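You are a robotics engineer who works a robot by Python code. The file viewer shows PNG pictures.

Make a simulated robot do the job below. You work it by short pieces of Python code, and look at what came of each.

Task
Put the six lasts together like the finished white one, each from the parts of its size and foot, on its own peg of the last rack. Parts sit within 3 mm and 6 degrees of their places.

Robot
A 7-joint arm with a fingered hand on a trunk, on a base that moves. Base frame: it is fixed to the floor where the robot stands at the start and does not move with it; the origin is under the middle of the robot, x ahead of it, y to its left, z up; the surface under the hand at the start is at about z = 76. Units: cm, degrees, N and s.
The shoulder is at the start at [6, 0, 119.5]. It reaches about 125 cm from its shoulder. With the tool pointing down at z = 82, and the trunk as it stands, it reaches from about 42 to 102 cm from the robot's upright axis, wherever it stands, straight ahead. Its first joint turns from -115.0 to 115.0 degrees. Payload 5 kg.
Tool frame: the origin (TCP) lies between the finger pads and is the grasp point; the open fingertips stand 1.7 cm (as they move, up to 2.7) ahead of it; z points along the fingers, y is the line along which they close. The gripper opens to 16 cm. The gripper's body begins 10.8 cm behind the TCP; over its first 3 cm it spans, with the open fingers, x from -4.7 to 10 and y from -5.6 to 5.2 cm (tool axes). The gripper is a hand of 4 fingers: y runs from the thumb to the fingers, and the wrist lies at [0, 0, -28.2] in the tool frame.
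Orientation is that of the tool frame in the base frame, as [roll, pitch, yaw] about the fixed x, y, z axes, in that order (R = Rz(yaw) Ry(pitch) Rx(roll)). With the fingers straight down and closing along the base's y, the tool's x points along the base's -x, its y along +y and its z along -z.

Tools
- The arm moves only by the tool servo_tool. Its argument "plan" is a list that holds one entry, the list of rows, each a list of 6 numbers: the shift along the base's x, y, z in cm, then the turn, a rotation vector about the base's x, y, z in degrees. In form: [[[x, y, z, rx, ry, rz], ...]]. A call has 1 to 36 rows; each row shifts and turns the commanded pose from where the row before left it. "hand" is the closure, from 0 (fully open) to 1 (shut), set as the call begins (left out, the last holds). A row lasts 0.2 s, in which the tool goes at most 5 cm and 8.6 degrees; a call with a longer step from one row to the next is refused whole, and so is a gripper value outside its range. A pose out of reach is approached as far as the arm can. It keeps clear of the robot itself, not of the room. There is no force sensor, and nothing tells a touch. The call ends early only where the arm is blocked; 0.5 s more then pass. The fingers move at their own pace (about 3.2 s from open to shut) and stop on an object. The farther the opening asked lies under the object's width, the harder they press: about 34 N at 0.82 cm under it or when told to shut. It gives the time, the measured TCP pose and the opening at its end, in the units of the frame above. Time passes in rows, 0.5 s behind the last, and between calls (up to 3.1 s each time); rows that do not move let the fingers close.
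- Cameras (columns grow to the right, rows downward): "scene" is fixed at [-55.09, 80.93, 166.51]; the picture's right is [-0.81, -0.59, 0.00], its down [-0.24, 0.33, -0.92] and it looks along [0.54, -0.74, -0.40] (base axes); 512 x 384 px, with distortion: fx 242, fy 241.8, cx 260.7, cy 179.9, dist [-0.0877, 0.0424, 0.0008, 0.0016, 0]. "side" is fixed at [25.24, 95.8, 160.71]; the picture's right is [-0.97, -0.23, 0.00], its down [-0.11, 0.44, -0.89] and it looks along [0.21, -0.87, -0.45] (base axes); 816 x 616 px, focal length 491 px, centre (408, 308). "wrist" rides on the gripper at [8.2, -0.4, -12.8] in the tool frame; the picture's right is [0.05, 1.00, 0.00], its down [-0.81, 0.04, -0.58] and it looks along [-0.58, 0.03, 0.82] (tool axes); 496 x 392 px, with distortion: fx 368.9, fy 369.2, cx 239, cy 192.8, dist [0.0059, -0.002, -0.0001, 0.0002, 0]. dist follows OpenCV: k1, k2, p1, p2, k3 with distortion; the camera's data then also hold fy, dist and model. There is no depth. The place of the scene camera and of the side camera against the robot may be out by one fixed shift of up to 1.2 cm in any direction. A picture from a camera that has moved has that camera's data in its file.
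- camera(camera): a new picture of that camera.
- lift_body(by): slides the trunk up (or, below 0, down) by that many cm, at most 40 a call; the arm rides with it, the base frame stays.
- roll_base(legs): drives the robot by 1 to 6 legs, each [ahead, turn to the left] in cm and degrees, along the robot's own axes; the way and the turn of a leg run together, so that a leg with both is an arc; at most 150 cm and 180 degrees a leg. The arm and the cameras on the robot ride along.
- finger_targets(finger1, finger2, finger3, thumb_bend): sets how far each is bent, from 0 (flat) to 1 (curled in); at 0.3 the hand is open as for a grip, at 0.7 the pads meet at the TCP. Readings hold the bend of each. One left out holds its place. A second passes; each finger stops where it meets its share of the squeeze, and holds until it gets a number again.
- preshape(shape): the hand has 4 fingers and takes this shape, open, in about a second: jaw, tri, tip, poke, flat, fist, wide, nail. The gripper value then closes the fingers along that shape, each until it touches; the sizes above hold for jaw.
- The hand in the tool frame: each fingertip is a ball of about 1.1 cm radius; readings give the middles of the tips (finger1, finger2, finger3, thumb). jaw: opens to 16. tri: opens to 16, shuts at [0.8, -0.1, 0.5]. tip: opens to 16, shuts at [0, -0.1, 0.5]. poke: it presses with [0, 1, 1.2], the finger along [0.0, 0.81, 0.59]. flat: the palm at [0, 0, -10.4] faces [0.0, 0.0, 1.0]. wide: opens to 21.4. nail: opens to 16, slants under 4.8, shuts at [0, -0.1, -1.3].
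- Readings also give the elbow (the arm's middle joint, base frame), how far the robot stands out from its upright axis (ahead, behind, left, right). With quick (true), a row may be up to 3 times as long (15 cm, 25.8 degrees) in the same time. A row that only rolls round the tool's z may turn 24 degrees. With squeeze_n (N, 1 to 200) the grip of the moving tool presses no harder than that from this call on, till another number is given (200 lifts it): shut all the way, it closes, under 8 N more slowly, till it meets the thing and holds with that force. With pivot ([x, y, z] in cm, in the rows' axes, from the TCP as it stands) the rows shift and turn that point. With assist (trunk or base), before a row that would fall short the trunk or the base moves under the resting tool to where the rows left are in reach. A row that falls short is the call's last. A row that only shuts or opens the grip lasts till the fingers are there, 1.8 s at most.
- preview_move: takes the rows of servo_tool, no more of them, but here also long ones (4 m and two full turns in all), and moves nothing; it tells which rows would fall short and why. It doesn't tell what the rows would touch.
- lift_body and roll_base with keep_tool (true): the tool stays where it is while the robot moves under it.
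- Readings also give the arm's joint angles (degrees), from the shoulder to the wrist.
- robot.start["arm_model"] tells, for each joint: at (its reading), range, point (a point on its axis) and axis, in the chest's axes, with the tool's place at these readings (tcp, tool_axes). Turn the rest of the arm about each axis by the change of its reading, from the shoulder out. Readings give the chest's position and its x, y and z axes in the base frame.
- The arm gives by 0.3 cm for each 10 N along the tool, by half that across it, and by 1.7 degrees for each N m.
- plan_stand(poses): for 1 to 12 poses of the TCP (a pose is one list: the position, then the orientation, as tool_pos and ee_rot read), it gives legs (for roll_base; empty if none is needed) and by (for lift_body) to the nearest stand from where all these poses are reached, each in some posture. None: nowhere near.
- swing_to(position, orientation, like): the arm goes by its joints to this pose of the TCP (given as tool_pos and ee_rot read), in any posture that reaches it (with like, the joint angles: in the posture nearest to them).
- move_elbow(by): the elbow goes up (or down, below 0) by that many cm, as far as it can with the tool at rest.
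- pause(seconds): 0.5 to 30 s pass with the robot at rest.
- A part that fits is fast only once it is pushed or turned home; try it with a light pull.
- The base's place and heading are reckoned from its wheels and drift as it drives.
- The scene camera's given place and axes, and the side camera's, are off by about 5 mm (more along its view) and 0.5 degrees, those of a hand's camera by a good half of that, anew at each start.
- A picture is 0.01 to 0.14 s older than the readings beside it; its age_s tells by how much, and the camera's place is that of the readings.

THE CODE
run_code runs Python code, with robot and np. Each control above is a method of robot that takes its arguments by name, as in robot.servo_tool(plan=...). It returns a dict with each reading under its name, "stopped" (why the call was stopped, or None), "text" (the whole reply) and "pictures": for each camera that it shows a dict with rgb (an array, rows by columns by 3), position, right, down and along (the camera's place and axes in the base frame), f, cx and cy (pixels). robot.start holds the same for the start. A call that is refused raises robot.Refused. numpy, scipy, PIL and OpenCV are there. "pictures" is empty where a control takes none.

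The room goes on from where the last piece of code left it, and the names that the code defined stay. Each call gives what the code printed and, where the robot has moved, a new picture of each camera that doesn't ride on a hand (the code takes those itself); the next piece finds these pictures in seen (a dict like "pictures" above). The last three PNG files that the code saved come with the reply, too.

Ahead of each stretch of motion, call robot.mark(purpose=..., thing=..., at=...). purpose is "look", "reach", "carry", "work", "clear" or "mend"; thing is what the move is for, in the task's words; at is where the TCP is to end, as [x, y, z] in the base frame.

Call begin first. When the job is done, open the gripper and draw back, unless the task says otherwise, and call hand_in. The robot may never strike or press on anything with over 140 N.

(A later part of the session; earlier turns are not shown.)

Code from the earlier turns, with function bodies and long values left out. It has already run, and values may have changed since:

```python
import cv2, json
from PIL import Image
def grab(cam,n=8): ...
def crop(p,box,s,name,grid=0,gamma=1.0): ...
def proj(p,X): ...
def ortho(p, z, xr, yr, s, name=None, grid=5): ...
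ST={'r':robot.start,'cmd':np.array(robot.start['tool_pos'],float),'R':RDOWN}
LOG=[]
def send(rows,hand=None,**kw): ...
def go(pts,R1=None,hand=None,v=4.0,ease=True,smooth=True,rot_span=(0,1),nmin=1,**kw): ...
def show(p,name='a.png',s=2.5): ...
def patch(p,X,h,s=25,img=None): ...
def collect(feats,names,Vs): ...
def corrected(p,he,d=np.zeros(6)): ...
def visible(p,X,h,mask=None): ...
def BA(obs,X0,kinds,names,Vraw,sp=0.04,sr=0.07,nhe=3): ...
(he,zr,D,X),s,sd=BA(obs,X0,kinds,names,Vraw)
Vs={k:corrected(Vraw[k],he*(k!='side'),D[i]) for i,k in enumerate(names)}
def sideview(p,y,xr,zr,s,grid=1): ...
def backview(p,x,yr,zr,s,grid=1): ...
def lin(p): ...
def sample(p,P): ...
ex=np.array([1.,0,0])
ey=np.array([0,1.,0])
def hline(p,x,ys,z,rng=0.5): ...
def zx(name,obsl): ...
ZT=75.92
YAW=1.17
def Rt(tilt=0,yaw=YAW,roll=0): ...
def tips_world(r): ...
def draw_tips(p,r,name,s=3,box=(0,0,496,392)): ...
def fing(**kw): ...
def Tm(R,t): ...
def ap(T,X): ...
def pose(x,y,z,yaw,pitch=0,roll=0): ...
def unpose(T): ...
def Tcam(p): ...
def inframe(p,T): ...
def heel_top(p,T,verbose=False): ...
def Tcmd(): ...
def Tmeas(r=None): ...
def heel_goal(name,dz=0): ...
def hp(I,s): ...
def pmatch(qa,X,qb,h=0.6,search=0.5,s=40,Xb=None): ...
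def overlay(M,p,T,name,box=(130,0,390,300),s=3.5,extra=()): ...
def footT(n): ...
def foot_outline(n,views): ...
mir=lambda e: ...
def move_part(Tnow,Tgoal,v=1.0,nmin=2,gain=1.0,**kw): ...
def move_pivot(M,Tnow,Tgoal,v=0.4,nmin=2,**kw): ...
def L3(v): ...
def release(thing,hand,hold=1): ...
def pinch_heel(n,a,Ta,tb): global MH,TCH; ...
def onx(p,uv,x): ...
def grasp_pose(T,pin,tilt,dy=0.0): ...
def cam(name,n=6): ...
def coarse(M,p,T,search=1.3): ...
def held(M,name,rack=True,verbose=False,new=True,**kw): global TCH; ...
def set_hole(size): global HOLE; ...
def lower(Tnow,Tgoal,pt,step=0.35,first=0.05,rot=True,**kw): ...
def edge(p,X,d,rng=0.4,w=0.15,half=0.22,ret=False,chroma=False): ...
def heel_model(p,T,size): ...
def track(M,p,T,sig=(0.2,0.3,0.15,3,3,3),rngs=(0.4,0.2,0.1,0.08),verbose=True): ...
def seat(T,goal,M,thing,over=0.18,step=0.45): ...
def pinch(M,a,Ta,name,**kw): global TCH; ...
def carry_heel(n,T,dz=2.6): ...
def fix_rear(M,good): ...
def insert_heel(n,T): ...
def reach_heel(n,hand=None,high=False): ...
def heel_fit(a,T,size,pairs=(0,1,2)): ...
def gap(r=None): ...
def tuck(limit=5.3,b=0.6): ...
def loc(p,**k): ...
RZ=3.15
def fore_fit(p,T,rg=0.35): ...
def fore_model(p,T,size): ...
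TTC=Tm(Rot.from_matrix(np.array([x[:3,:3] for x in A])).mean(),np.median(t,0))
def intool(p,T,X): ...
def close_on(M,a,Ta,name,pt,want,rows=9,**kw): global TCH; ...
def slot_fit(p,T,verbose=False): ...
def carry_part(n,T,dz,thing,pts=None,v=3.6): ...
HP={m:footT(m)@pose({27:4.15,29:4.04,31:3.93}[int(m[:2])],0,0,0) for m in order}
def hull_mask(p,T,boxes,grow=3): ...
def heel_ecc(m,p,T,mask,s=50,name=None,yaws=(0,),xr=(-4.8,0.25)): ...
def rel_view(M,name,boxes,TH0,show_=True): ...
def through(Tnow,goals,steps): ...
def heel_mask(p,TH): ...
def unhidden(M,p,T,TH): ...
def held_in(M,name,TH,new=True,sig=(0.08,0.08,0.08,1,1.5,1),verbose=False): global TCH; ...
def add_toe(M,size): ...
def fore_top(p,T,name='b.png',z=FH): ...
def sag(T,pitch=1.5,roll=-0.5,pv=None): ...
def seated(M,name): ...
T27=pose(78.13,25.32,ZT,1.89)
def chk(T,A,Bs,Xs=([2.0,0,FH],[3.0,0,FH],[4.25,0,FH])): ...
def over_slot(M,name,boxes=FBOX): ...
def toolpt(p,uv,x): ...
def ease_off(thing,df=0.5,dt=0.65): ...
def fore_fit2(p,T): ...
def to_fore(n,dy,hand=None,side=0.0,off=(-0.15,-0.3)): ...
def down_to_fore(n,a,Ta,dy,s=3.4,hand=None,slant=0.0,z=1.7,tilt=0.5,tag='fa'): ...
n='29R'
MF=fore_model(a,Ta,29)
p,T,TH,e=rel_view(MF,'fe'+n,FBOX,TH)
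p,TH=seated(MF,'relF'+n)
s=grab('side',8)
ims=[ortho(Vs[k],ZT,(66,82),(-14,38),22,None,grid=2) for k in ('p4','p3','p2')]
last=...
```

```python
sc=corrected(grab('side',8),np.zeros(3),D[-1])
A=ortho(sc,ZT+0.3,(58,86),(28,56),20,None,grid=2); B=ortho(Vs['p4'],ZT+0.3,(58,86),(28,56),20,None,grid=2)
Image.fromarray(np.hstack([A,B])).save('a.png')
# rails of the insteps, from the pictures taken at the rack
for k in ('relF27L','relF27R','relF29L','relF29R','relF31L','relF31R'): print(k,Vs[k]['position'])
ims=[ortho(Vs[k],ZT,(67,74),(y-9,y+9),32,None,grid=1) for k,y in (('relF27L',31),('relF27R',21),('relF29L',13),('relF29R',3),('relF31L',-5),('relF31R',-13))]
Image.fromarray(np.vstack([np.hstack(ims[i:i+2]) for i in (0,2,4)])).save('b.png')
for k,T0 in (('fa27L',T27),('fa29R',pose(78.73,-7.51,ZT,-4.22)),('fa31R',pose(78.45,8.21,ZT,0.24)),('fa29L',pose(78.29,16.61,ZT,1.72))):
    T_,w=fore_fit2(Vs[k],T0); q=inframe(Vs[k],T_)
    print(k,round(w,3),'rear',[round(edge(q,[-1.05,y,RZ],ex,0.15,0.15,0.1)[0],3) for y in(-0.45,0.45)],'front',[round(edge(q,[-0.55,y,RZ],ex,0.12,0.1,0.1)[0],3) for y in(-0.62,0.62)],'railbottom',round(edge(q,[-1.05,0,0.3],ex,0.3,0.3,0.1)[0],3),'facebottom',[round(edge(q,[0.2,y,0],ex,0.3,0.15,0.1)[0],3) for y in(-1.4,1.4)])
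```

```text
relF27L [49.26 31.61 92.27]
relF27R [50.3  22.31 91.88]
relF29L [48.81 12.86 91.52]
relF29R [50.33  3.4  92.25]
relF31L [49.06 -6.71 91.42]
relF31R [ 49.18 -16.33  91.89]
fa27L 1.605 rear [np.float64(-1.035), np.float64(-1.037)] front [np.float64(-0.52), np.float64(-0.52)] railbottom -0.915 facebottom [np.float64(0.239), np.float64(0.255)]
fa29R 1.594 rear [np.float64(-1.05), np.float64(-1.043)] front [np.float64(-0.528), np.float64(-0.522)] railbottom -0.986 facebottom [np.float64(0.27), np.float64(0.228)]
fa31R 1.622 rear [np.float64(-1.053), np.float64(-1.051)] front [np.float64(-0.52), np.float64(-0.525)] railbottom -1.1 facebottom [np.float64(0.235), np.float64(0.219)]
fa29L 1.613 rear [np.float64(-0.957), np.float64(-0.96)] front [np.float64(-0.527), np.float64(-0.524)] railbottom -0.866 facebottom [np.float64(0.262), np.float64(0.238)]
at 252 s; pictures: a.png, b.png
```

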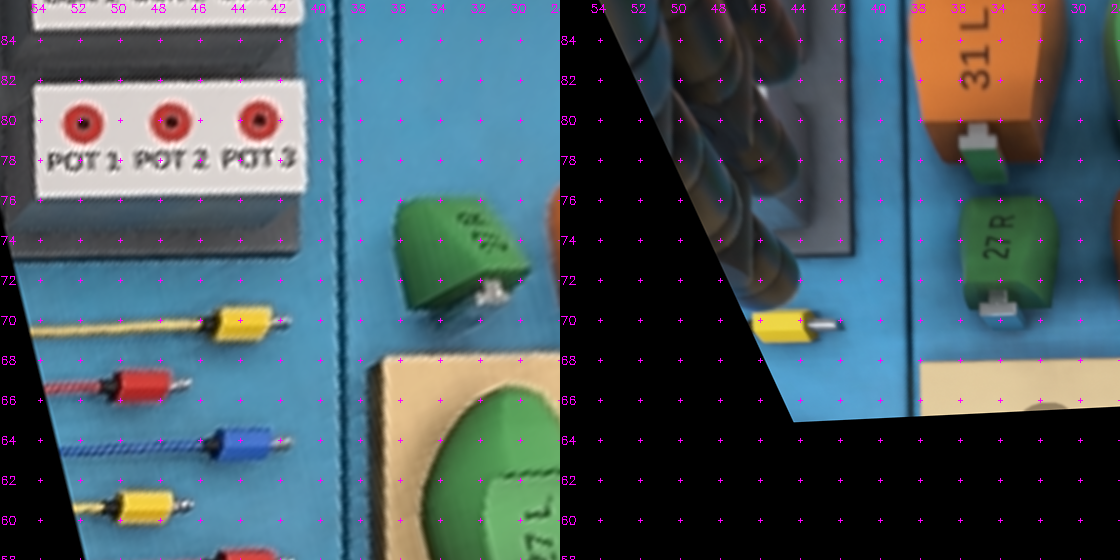

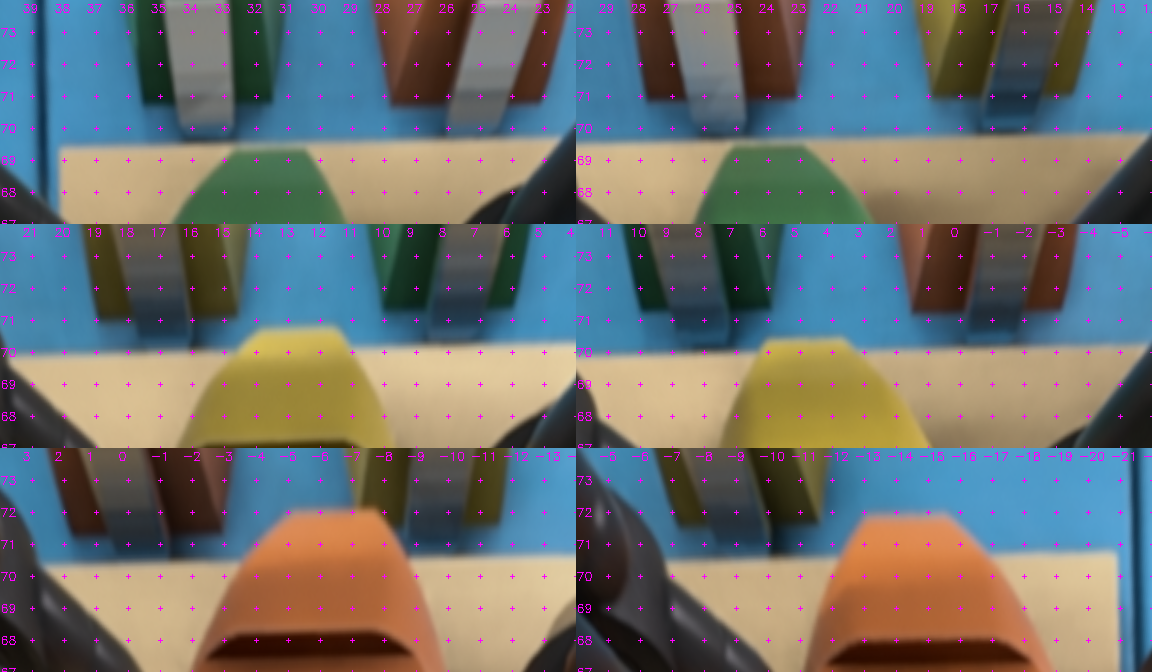

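```python
INS={'27R':(70.75,33.5),'31R':(70.8,25.45),'29R':(71.0,16.7),'27L':(71.3,7.9),'31L':(71.25,-0.9),'29L':(71.55,-9.25)}
IP=np.array([1.4,0,1.38])
def to_instep(n,side=0.0,up=4.6,hand=None):
    T0=pose(*INS[n],ZT,YAW); g,R=grasp_pose(T0,IP,0.5,0.15); c=ST['cmd'].copy(); pre=g+[-0.15,0,4.6]
    robot.mark(purpose='reach',thing='instep '+n[:2]+' '+n[2],at=L3(g))
    u=(pre-c)*[1,1,0]; u/=np.linalg.norm(u); top=max(c[2]+up+1.0,85.3)
    r=go([c+[0.05,side,0.8],c+[0.3,side,up],np.r_[c[0]+4.0,c[1]+2*u[1],top],np.r_[(pre-3*u)[:2],85.0],pre+[0,0,0.8],pre],R,hand=hand,v=3.6,rot_span=(0.25,0.85))
    a=cam('ip'+n); print(r['fingertips']); return a,T0
n='27L'
a,T0=to_instep(n,side=0.05); show(a,'a.png')
q=inframe(a,T0); Image.fromarray(np.hstack([ortho(q,z,(-3,8),(-4,4),60,None,grid=1) for z in (0,3.15)])).save('b.png')
```

```text
t 254.2 pos [72.8, 8.21, 82.36] err [ 0.26  0.13 -0.14] rerr [-0.1  -0.    0.03] w 7.45 bend [0.6, 0.57, 0.57, 0.5]  
[[2.94, 3.1, 0.66], [0.0, 3.7, 0.7], [-2.97, 3.73, 0.55], [0.0, -5.25, 0.44]]
at 254 s; pictures: scene, side, a.png, b.png
```

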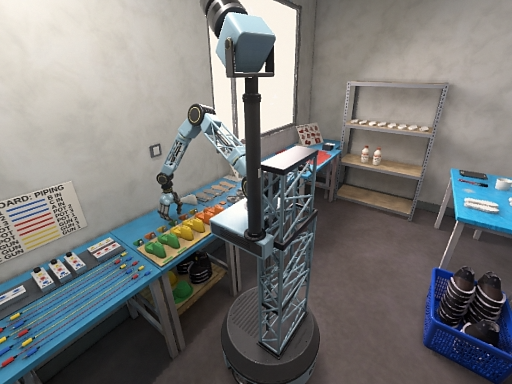

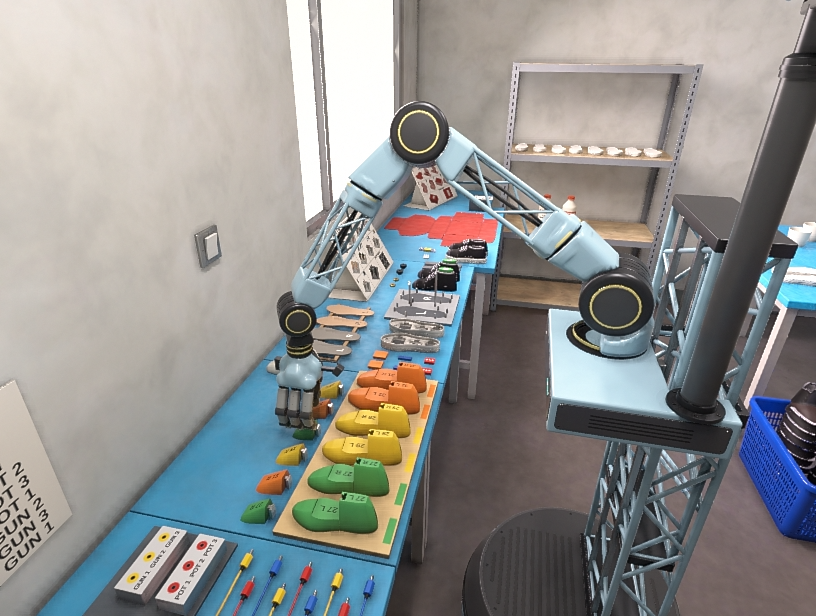

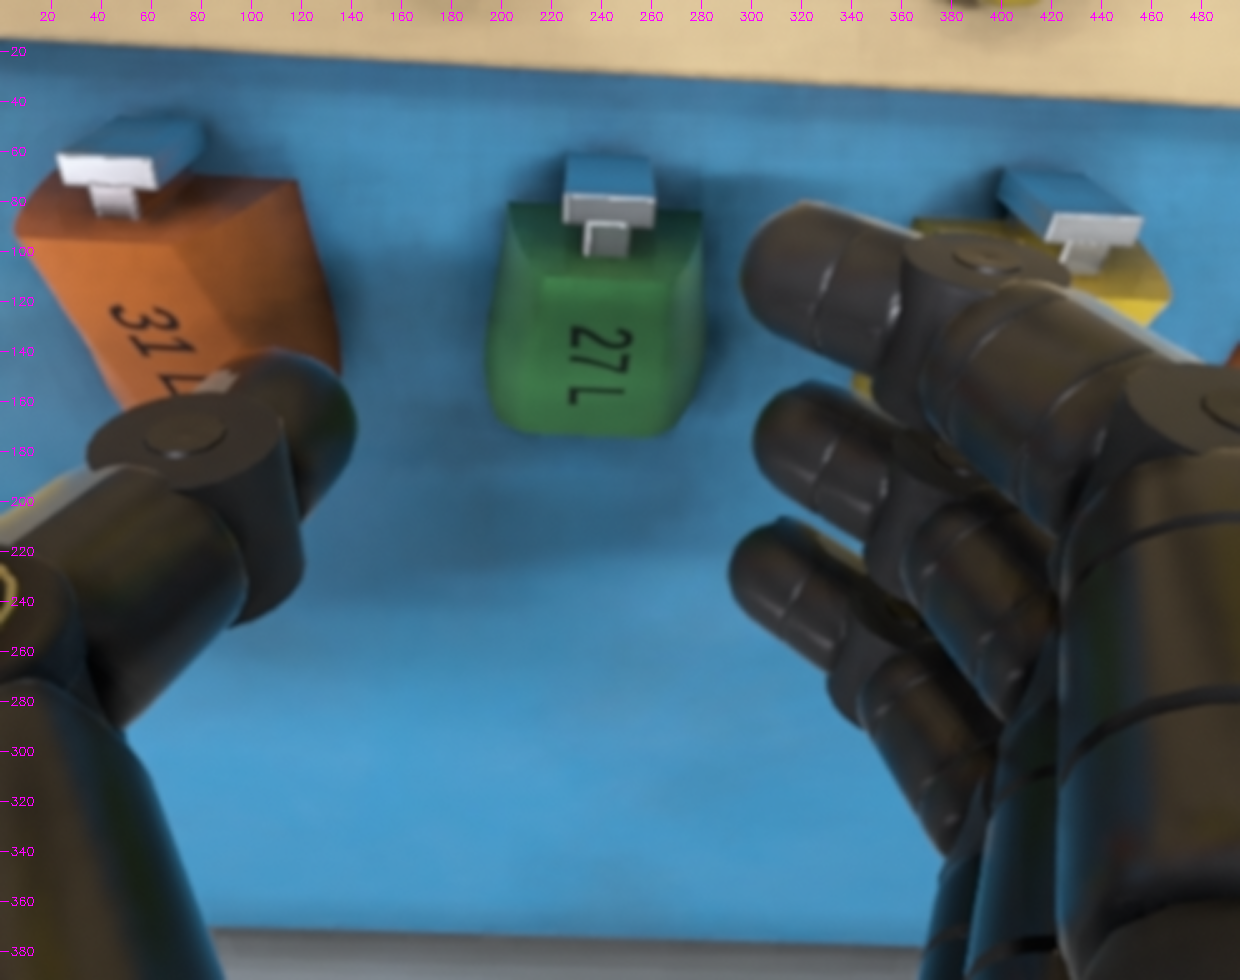

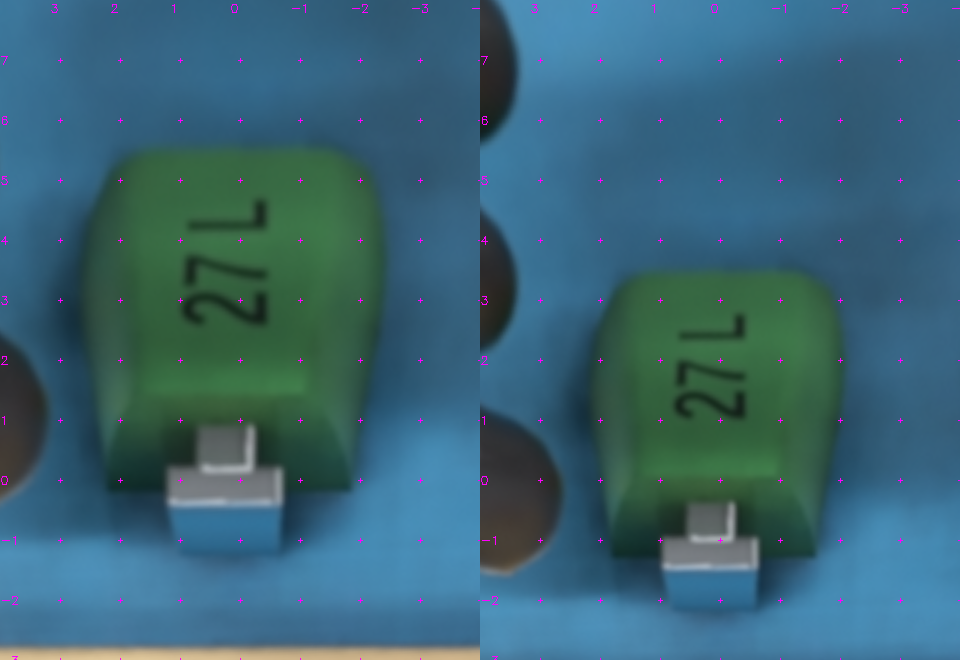

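```python
T0=pose(71.1,8.08,ZT,YAW)
def side_lines(keys,T0,y,xr=(-3,7),zs=None):
    pass
ims=[]
for k in ('ip27L','relF29R','relF29L','p2'):
    q=inframe(Vs[k],T0); print(k,q['position'])
    # the rear face's own plane, seen square on
    zs=np.arange(5.5,-1,-1/50); ys=np.arange(3,-3,-1/50); Y,Z=np.meshgrid(ys,zs)
    row=[]
    for x in (0,-1.05):
        I=sample(q,np.stack([0*Y+x,Y,Z],-1)); I=(np.clip(I,0,1)**(1/2.2)*255).astype(np.uint8).copy()
        for z in range(0,6): cv2.line(I,(0,int((5.5-z)*50)),(14,int((5.5-z)*50)),(255,0,255),1); cv2.putText(I,str(z),(15,int((5.5-z)*50)+4),0,0.4,(255,0,255),1)
        row.append(I)
    ims.append(np.vstack(row))
Image.fromarray(np.hstack(ims)).save('a.png')
```

```text
ip27L [-6.64 -0.44 19.01]
relF29R [-20.86  -4.25  16.33]
relF29L [-22.19   5.23  15.6 ]
p2 [-28.23   0.07  30.71]
at 254 s; pictures: a.png
```

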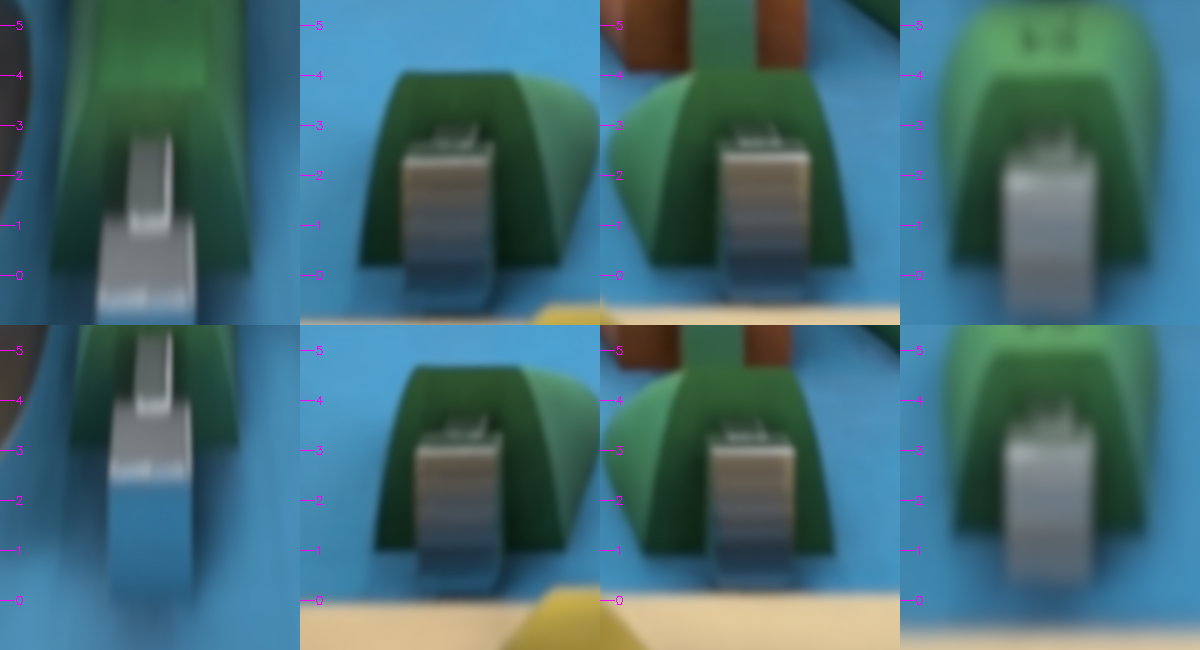

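```python
IH=4.15
def ins_fit1(p,T):
    for it in range(4):
        q=inframe(p,T); r_=0.22 if it==0 else 0.1
        l=edge(q,[-0.77,0.81,RZ],ey,r_,0.1,0.13); r2=edge(q,[-0.77,-0.81,RZ],ey,r_,0.1,0.13); y0=(l[1]+r2[1])/2
        x0=np.mean([edge(q,[-0.52,y0+y,RZ],ex,r_,0.08,0.1)[0] for y in(-0.62,0.62)])+0.523
        E=np.array([edge(q,[0.2+x0,y0+y,0],ex,0.22,0.12,0.12) for y in (-1.7,-1.4,1.4,1.7)]); k=np.polyfit(E[:,1],E[:,0],1)
        T=T@pose(x0-0.52,y0,0,0)@pose(0,0,0,-np.degrees(k[0]))@pose(0.52,0,0,0)
    sc=sum(edge(q,[-0.77,s*0.81,RZ],ey,0.03,0.1,0.13,ret=True)[1] for s in(-1,1))+sum(edge(q,[-0.52,s*0.62,RZ],ex,0.03,0.08,0.1,ret=True)[1] for s in(-1,1))
    return T,l[1]-r2[1],k[1],sc
def ins_fit(p,T,dxs=(0,-0.3,0.3),dys=(0,-0.35,0.35)):
    C=[ins_fit1(p,T@pose(dx,dy,0,0)) for dx in dxs for dy in dys]
    C2=[c for c in C if abs(c[1]-1.61)<0.07 and 0.05<c[2]<0.4]
    b=max(C2 or C,key=lambda c:c[3]); print('instep',unpose(b[0]),'rail width %.3f bottom edge %.2f'%b[1:3],len(C2)); return b[0]
Ta=ins_fit(a,pose(70.9,8.08,ZT,YAW))
IP=np.array([1.55,0,1.55]); print(intool(a,Ta,IP))
def down_to_ins(n,a,Ta,dy=0.15,hand=0.66,tag='ia'):
    Tt=Tcam(a)@np.linalg.inv(TTC)
    g,R=grasp_pose(Ta,IP,0.5,dy); d=g-Tt[:3,3]; d[2]=g[2]-ST['cmd'][2]
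    d[:2]+=0.4*(np.array(ST['r']['tool_pos'])-ST['cmd']-[0.13,0.03,0])[:2]; print(d)
    rv=(R*ST['R'].inv()).as_rotvec(degrees=True); h=d[2]+0.3
    r=send([[d[0],d[1],-0.3,*rv]]+[[0,0,h*f,0,0,0] for f in (0.14,0.24,0.27,0.23,0.12)],hand=hand); print(r['fingertips'])
    a=cam(tag+n); T=ins_fit(a,Ta); print('in tool',intool(a,T,IP)); return a,T
assert abs(unpose(Ta)[0]-70.9)<0.3 and abs(unpose(Ta)[1]-8.08)<0.2 and abs(unpose(Ta)[3]-YAW)<2
a,Ta=down_to_ins(n,a,Ta); show(a,'a.png')
q=inframe(a,Ta); Image.fromarray(np.hstack([ortho(q,z,(-3,8),(-4,4),60,None,grid=1) for z in (0.17,3.15)])).save('b.png')
```

```text
instep [70.84  8.06 75.92  1.2   0.    0.  ] rail width 1.577 bottom edge 0.24 4
[ 0.35 -0.06  4.77]
[-0.27  0.13 -4.43]
t 255.9 pos [72.41, 8.25, 78.03] err [ 0.14  0.05 -0.04] rerr [-0.1 -0.1  0.1] w 5.45 bend [0.57, 0.56, 0.57, 0.56]  
[[2.94, 3.72, 0.59], [0.02, 3.77, 0.6], [-2.97, 3.78, 0.56], [0.05, -3.98, 0.33]]
instep [70.92  8.03 75.92  0.99  0.    0.  ] rail width 1.594 bottom edge 0.26 5
in tool [ 0.05 -0.13  0.43]
at 256 s; pictures: scene, side, a.png, b.png
```

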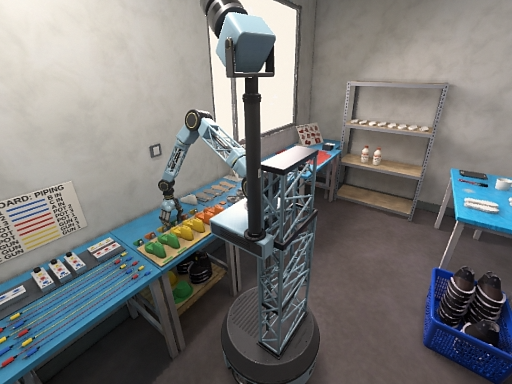

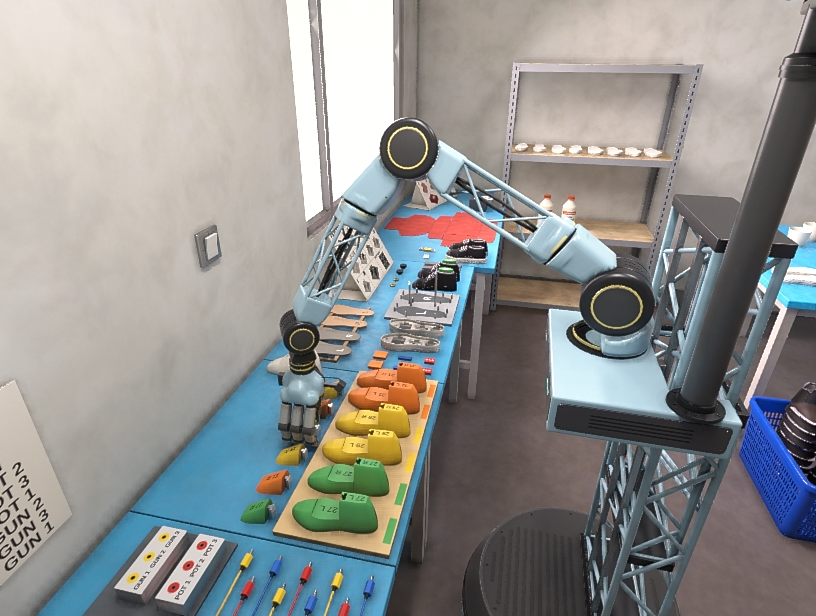

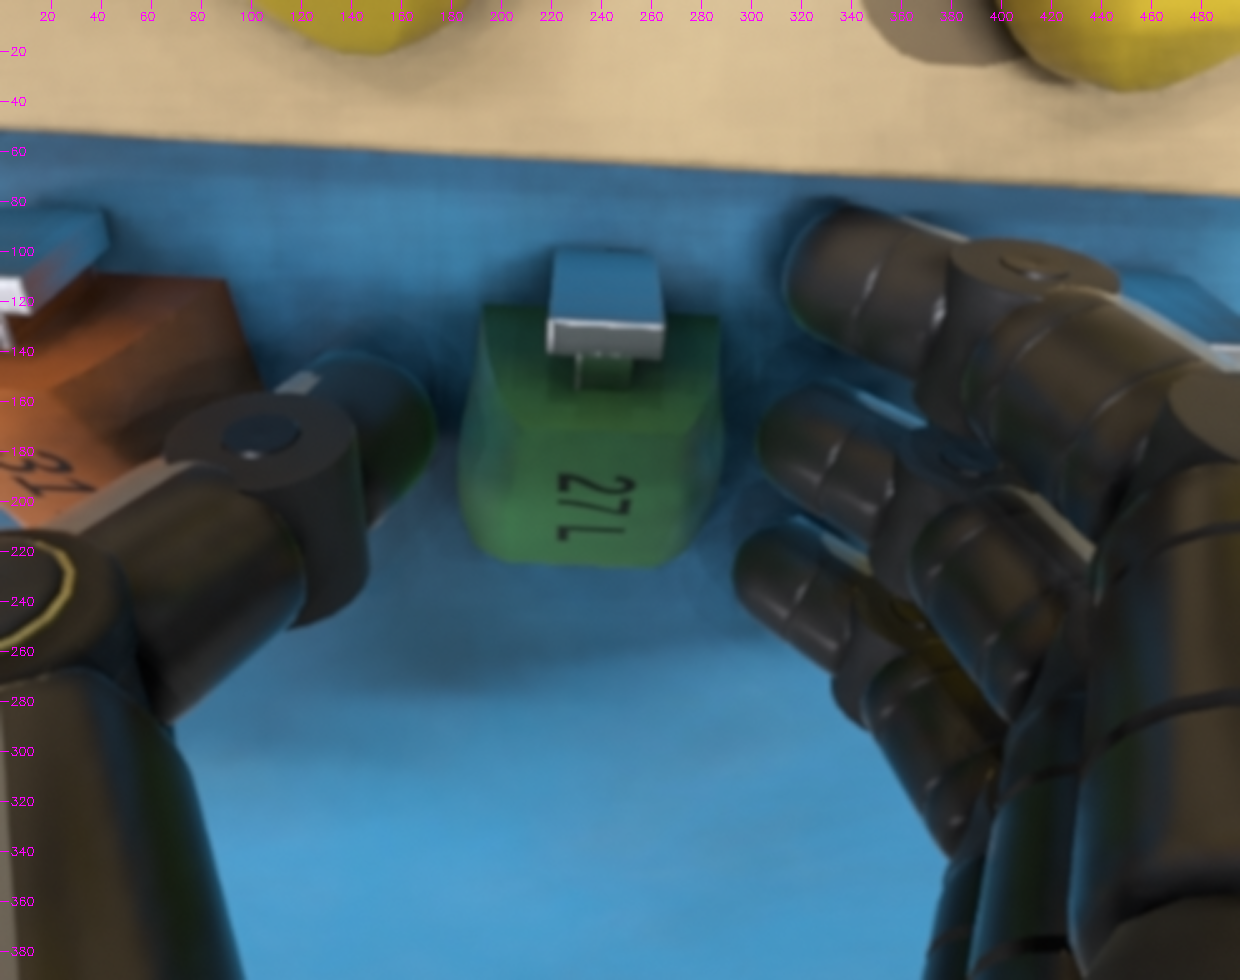

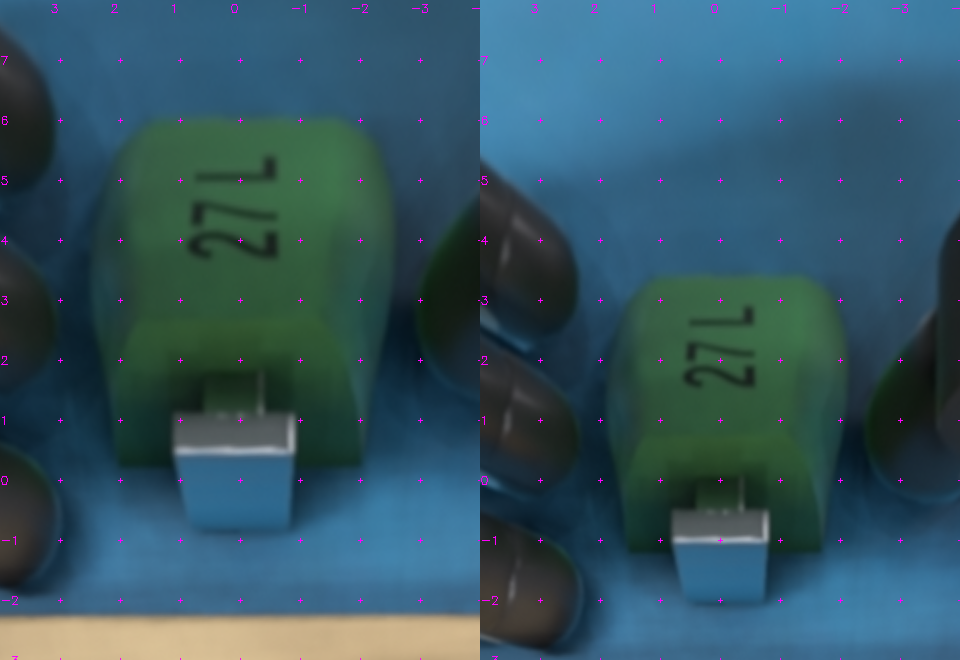

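```python
def ins_model(p,T,size):
    q=inframe(p,T); E=[]; k=(size-27)/2; L=5.75+0.3*k; hw=1.98+0.16*k
    def add(X,d,rg=0.12,w=0.12,half=0.13,ch=False): E.append((edge(q,X,d,rg,w,half,chroma=ch),np.array(d,float),w,half,ch))
    for s_ in (-1,1):
        add([-0.78,s_*0.8,RZ],s_*ey,0.06,0.12,0.1); add([-0.52,s_*0.62,RZ],ex,0.06,0.08,0.1)
        add([0.24,s_*1.35,0.0],-ex,0.15,0.12,0.15,True); add([0.24,s_*(hw-0.25),0.0],-ex,0.15,0.1,0.15,True)
        add([0.2,s_*hw,0.7],s_*ey,0.2,0.03,0.13,True)
        add([L,s_*0.7,0.5],ex,0.3,0.25,0.15,True)
    zs=lambda x:4.21-(3.71/L)*x
    return dict(ref=q,edges=E,patches=[(np.array([x,0,zs(x)]),0.55) for x in (0.33*L,0.45*L,0.62*L)],pivot=IP.copy(),coarse=(np.array([0.47*L,0,zs(0.47*L)]),0.9))
IBOX=[((-1.05,0),(-0.8,0.8),(0.1,3.15)),((0.1,6),(-2.3,2.3),(0,0.5)),((0.1,0.3),(-1.3,1.3),(0,4.15))]
MI=ins_model(a,Ta,27); overlay(MI,a,Ta,'a.png',box=(150,70,340,260),s=5)
robot.mark(purpose='reach',thing='instep 27 L',at=L3(ST['cmd']))
r=send([[0]*6]*10,hand=1.0); print(r['fingertips'])
TCH=np.linalg.inv(Tcam(a))@Ta
p,T=held(MI,'ib'+n,rack=False,sig=(0.2,0.2,0.1,3,3,5)); print(MI['fit'])
overlay(MI,p,T,'b.png',box=(130,60,360,290),s=4.5);
```

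```text
t 258.6 pos [72.55, 8.24, 78.06] err [ 0.28  0.04 -0.01] rerr [ 0.  -0.2  0.1] w 3.29 bend [0.67, 0.61, 0.63, 0.61]  
[[2.96, 1.67, 0.62], [0.05, 2.96, 0.51], [-3.09, 2.52, 0.68], [-0.01, -2.89, 0.31]]
part [70.78  7.97 76.15  2.45  1.05 -2.48] in-hand change [-0.06  0.17  0.11] [ 1.61  1.07 -2.61]
(3, 0.7316092264110403)
at 259 s; pictures: scene, side, a.png, b.png
```

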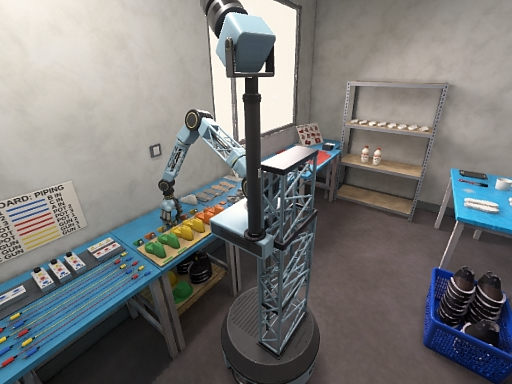

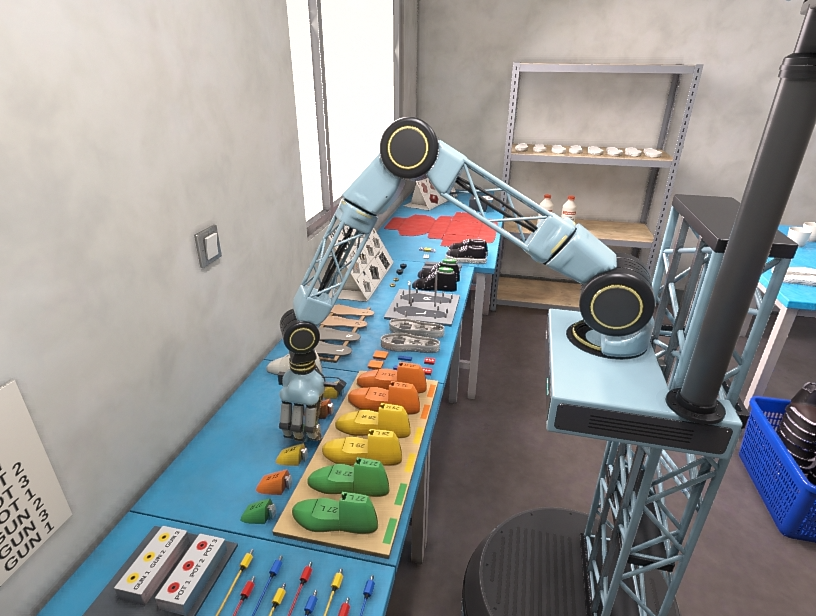

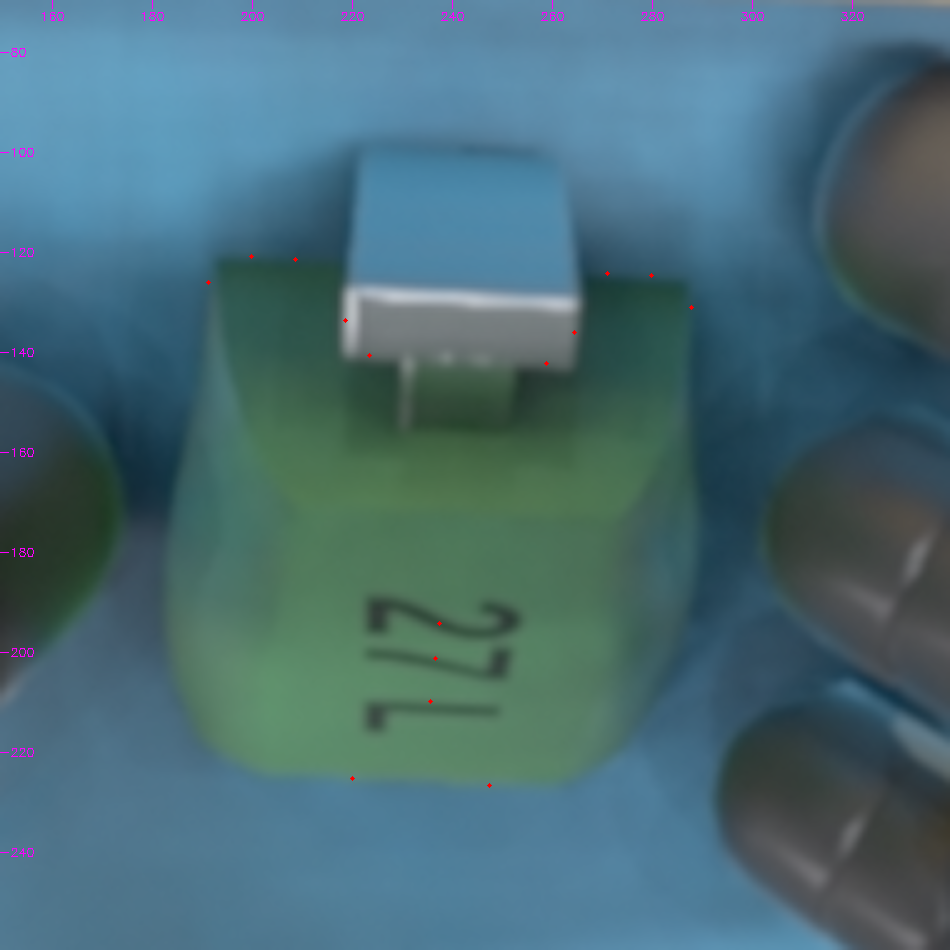

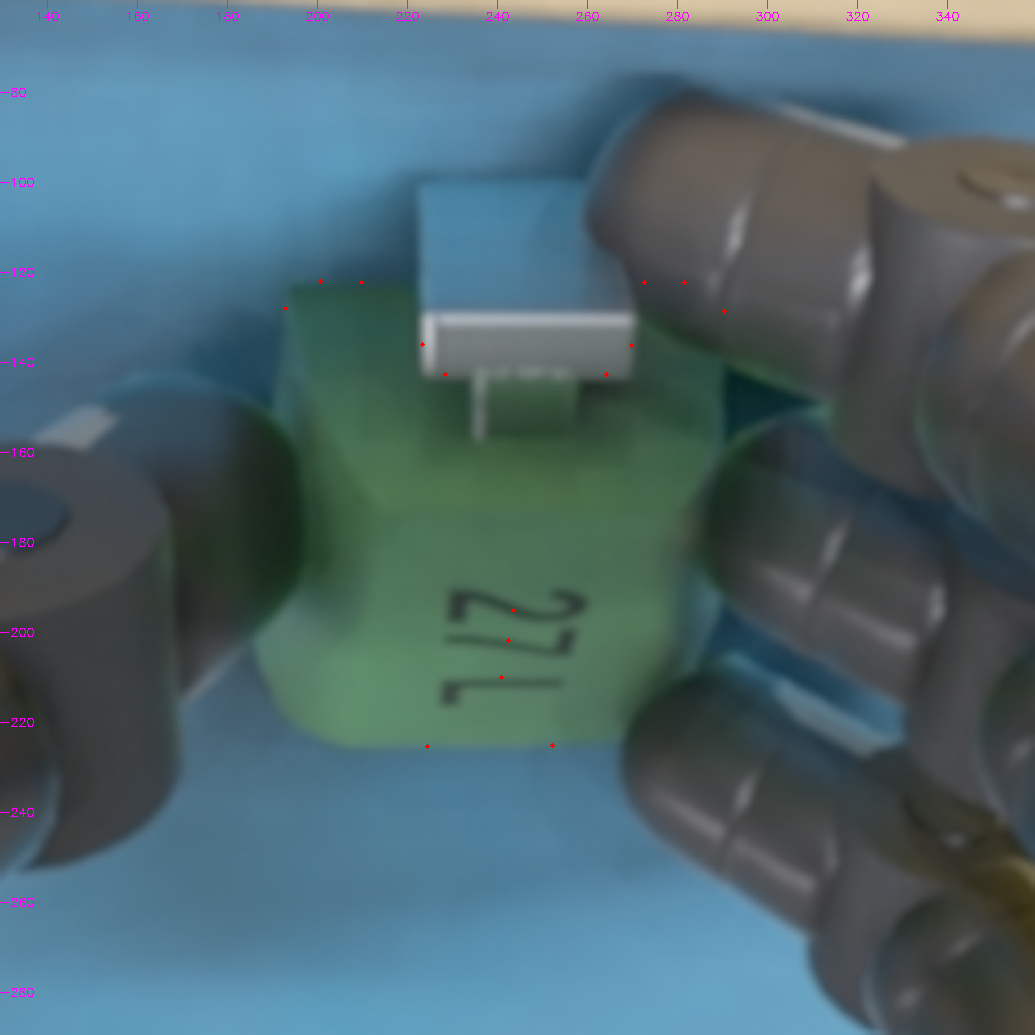

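```python
r=fing(finger1=0.555,finger3=0.555)
p,T=held(MI,'ib2'+n,rack=False,sig=(0.2,0.2,0.1,3,3,5)); print(MI['fit'])
overlay(MI,p,T,'b.png',box=(130,60,360,290),s=4.5);
```

```text
t 259.6 pos [72.52, 8.23, 78.11] rot [179.8, 0.7, -178.7] w 5.37 bend [0.55, 0.57, 0.55, 0.64] tips [[2.96, 4.1, 0.44], [0.04, 3.67, 0.64], [-2.95, 4.14, 0.62], [0.01, -2.1, 0.13]] 
part [70.84  8.94 76.08  2.1  -1.   -5.52] in-hand change [ 0.12  0.88 -0.05] [-0.57 -2.17 -3.16]
(3, 1.4479260321403862)
at 260 s; pictures: scene, side, b.png
```

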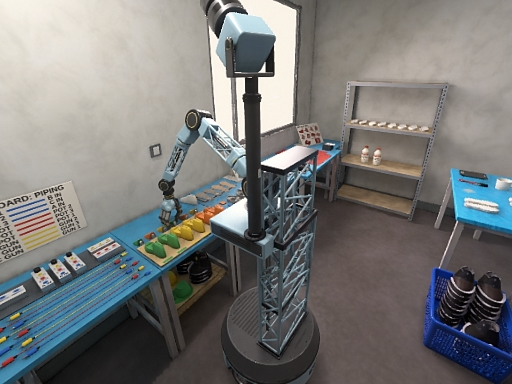

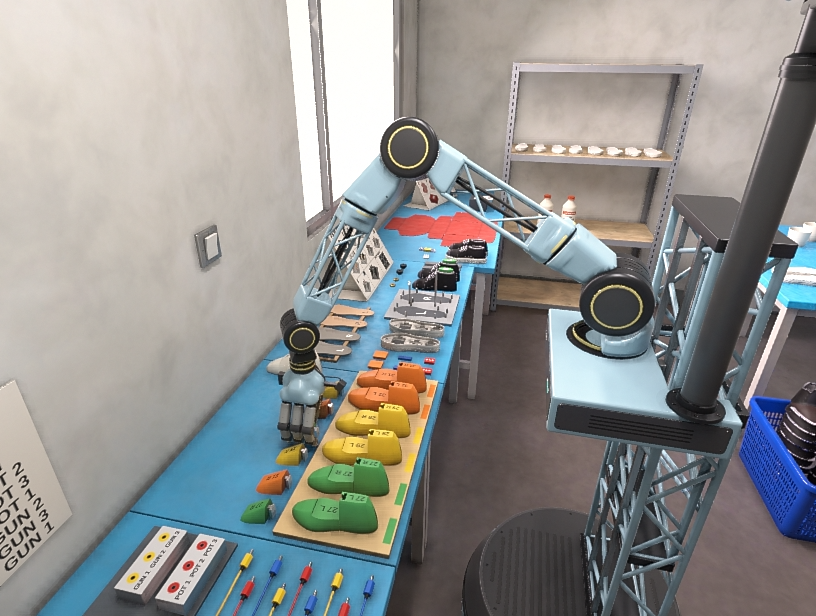

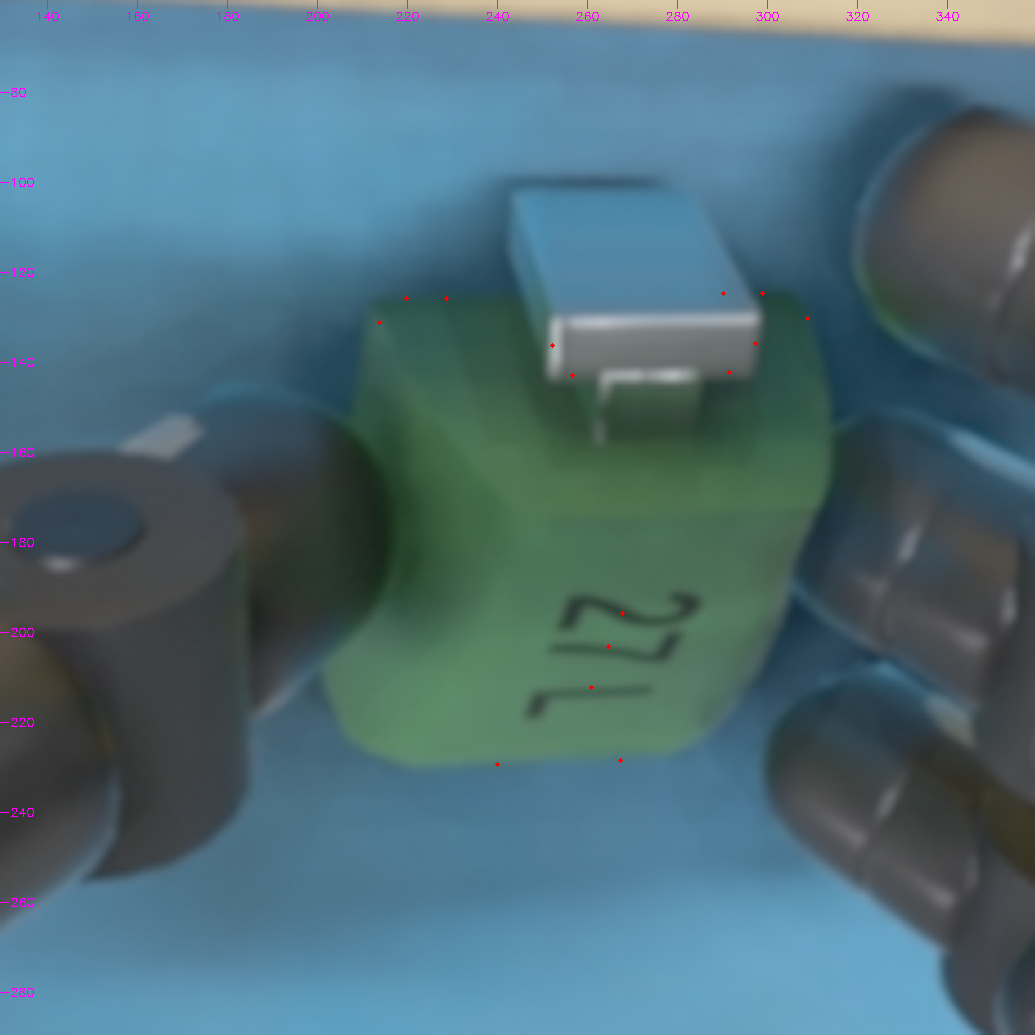

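```python
def vis_model(M,p,T):
    m=hull_mask(p,T,[IBOX[0]],grow=2); M2=dict(M)
    def ok(e):
        if e[0][0]<-0.3 or e[0][0]>1: return True
        u=np.round(proj(p,ap(T,e[0]))).astype(int); return not m[u[1],u[0]]
    M2['edges']=[e for e in M['edges'] if ok(e)]; return M2
def held_i(M,name,rack=True,new=True,sig=(0.2,0.2,0.1,3,3,4),its=3,verbose=False):
    global TCH
    p=cam(name) if new else Vs[name]; p=loc(p) if (rack and new) else p; Vs[name]=p
    T=coarse(M,p,Tcam(p)@TCH)
    for it in range(its):
        M2=vis_model(M,p,T); T=track(M2,p,T,verbose=verbose and it==its-1,rngs=(0.19,0.12) if it==0 else (0.12,0.08),sig=sig)
    M['fit']=M2['fit']; old=TCH; TCH=np.linalg.inv(Tcam(p))@T; d=np.linalg.inv(old)@TCH
    print('part',unpose(T),'in-hand change',ap(d,M['pivot'])-M['pivot'],unpose(d)[3:],M['fit'],len(M2['edges']))
    return p,T
RAIL=[[-0.83,0.84,0.17],[-0.83,-0.84,0.17],[-1.05,0.8,RZ],[-1.05,-0.8,RZ],[0.24,2.0,0],[0.24,-2.0,0]]
p,T=held_i(MI,'ib2'+n,new=False,verbose=True)
overlay(MI,p,T,'a.png',box=(130,60,360,290),s=4.5,extra=ap(T,RAIL));
robot.mark(purpose='carry',thing='instep 27 L',at=L3(ap(HP[n],[1.5,0,5.3])))
r=send([[0,0,0.3,0,0,0],[0,0,0.7,0,0,0],[0,0,0.9,0,0,0],[0,0,0.5,0,0,0]]); print(r['fingertips'])
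p,T=held_i(MI,'ib3'+n,rack=False)
overlay(MI,p,T,'b.png',box=(130,60,360,290),s=4.5,extra=ap(T,RAIL));
```

```text
track delta [-0.   -0.    0.01 -0.02  0.01  0.01] sd [0.03 0.02 0.04 0.47 0.21 0.23] npatch 3 res [ -0.3  -0.  -11.5   0.1   3.8  -0.1   0.4  -4.7  -1.1  -0.8   1.4  -0.9  -0.3   1.5   1.9  -0.3]
part [70.71  8.83 76.26  2.63 -0.28 -7.  ] in-hand change [-0.11 -0.06  0.15] [ 0.6   0.66 -1.46] (3, 0.8113457545863015) 10
t 260.8 pos [72.43, 8.13, 80.26] err [ 0.16 -0.07 -0.21] rerr [ 0.  -0.1  0. ] w 5.56 bend [0.54, 0.56, 0.55, 0.64]  
[[2.96, 4.35, 0.53], [0.04, 3.67, 0.64], [-2.98, 3.99, 0.62], [0.01, -2.1, 0.13]]
part [70.59  8.72 78.41  2.5   0.62 -8.13] in-hand change [-0.04 -0.01  0.03] [ 0.05  0.9  -0.97] (3, 0.7305313554199494) 10
at 261 s; pictures: scene, side, a.png, b.png
```

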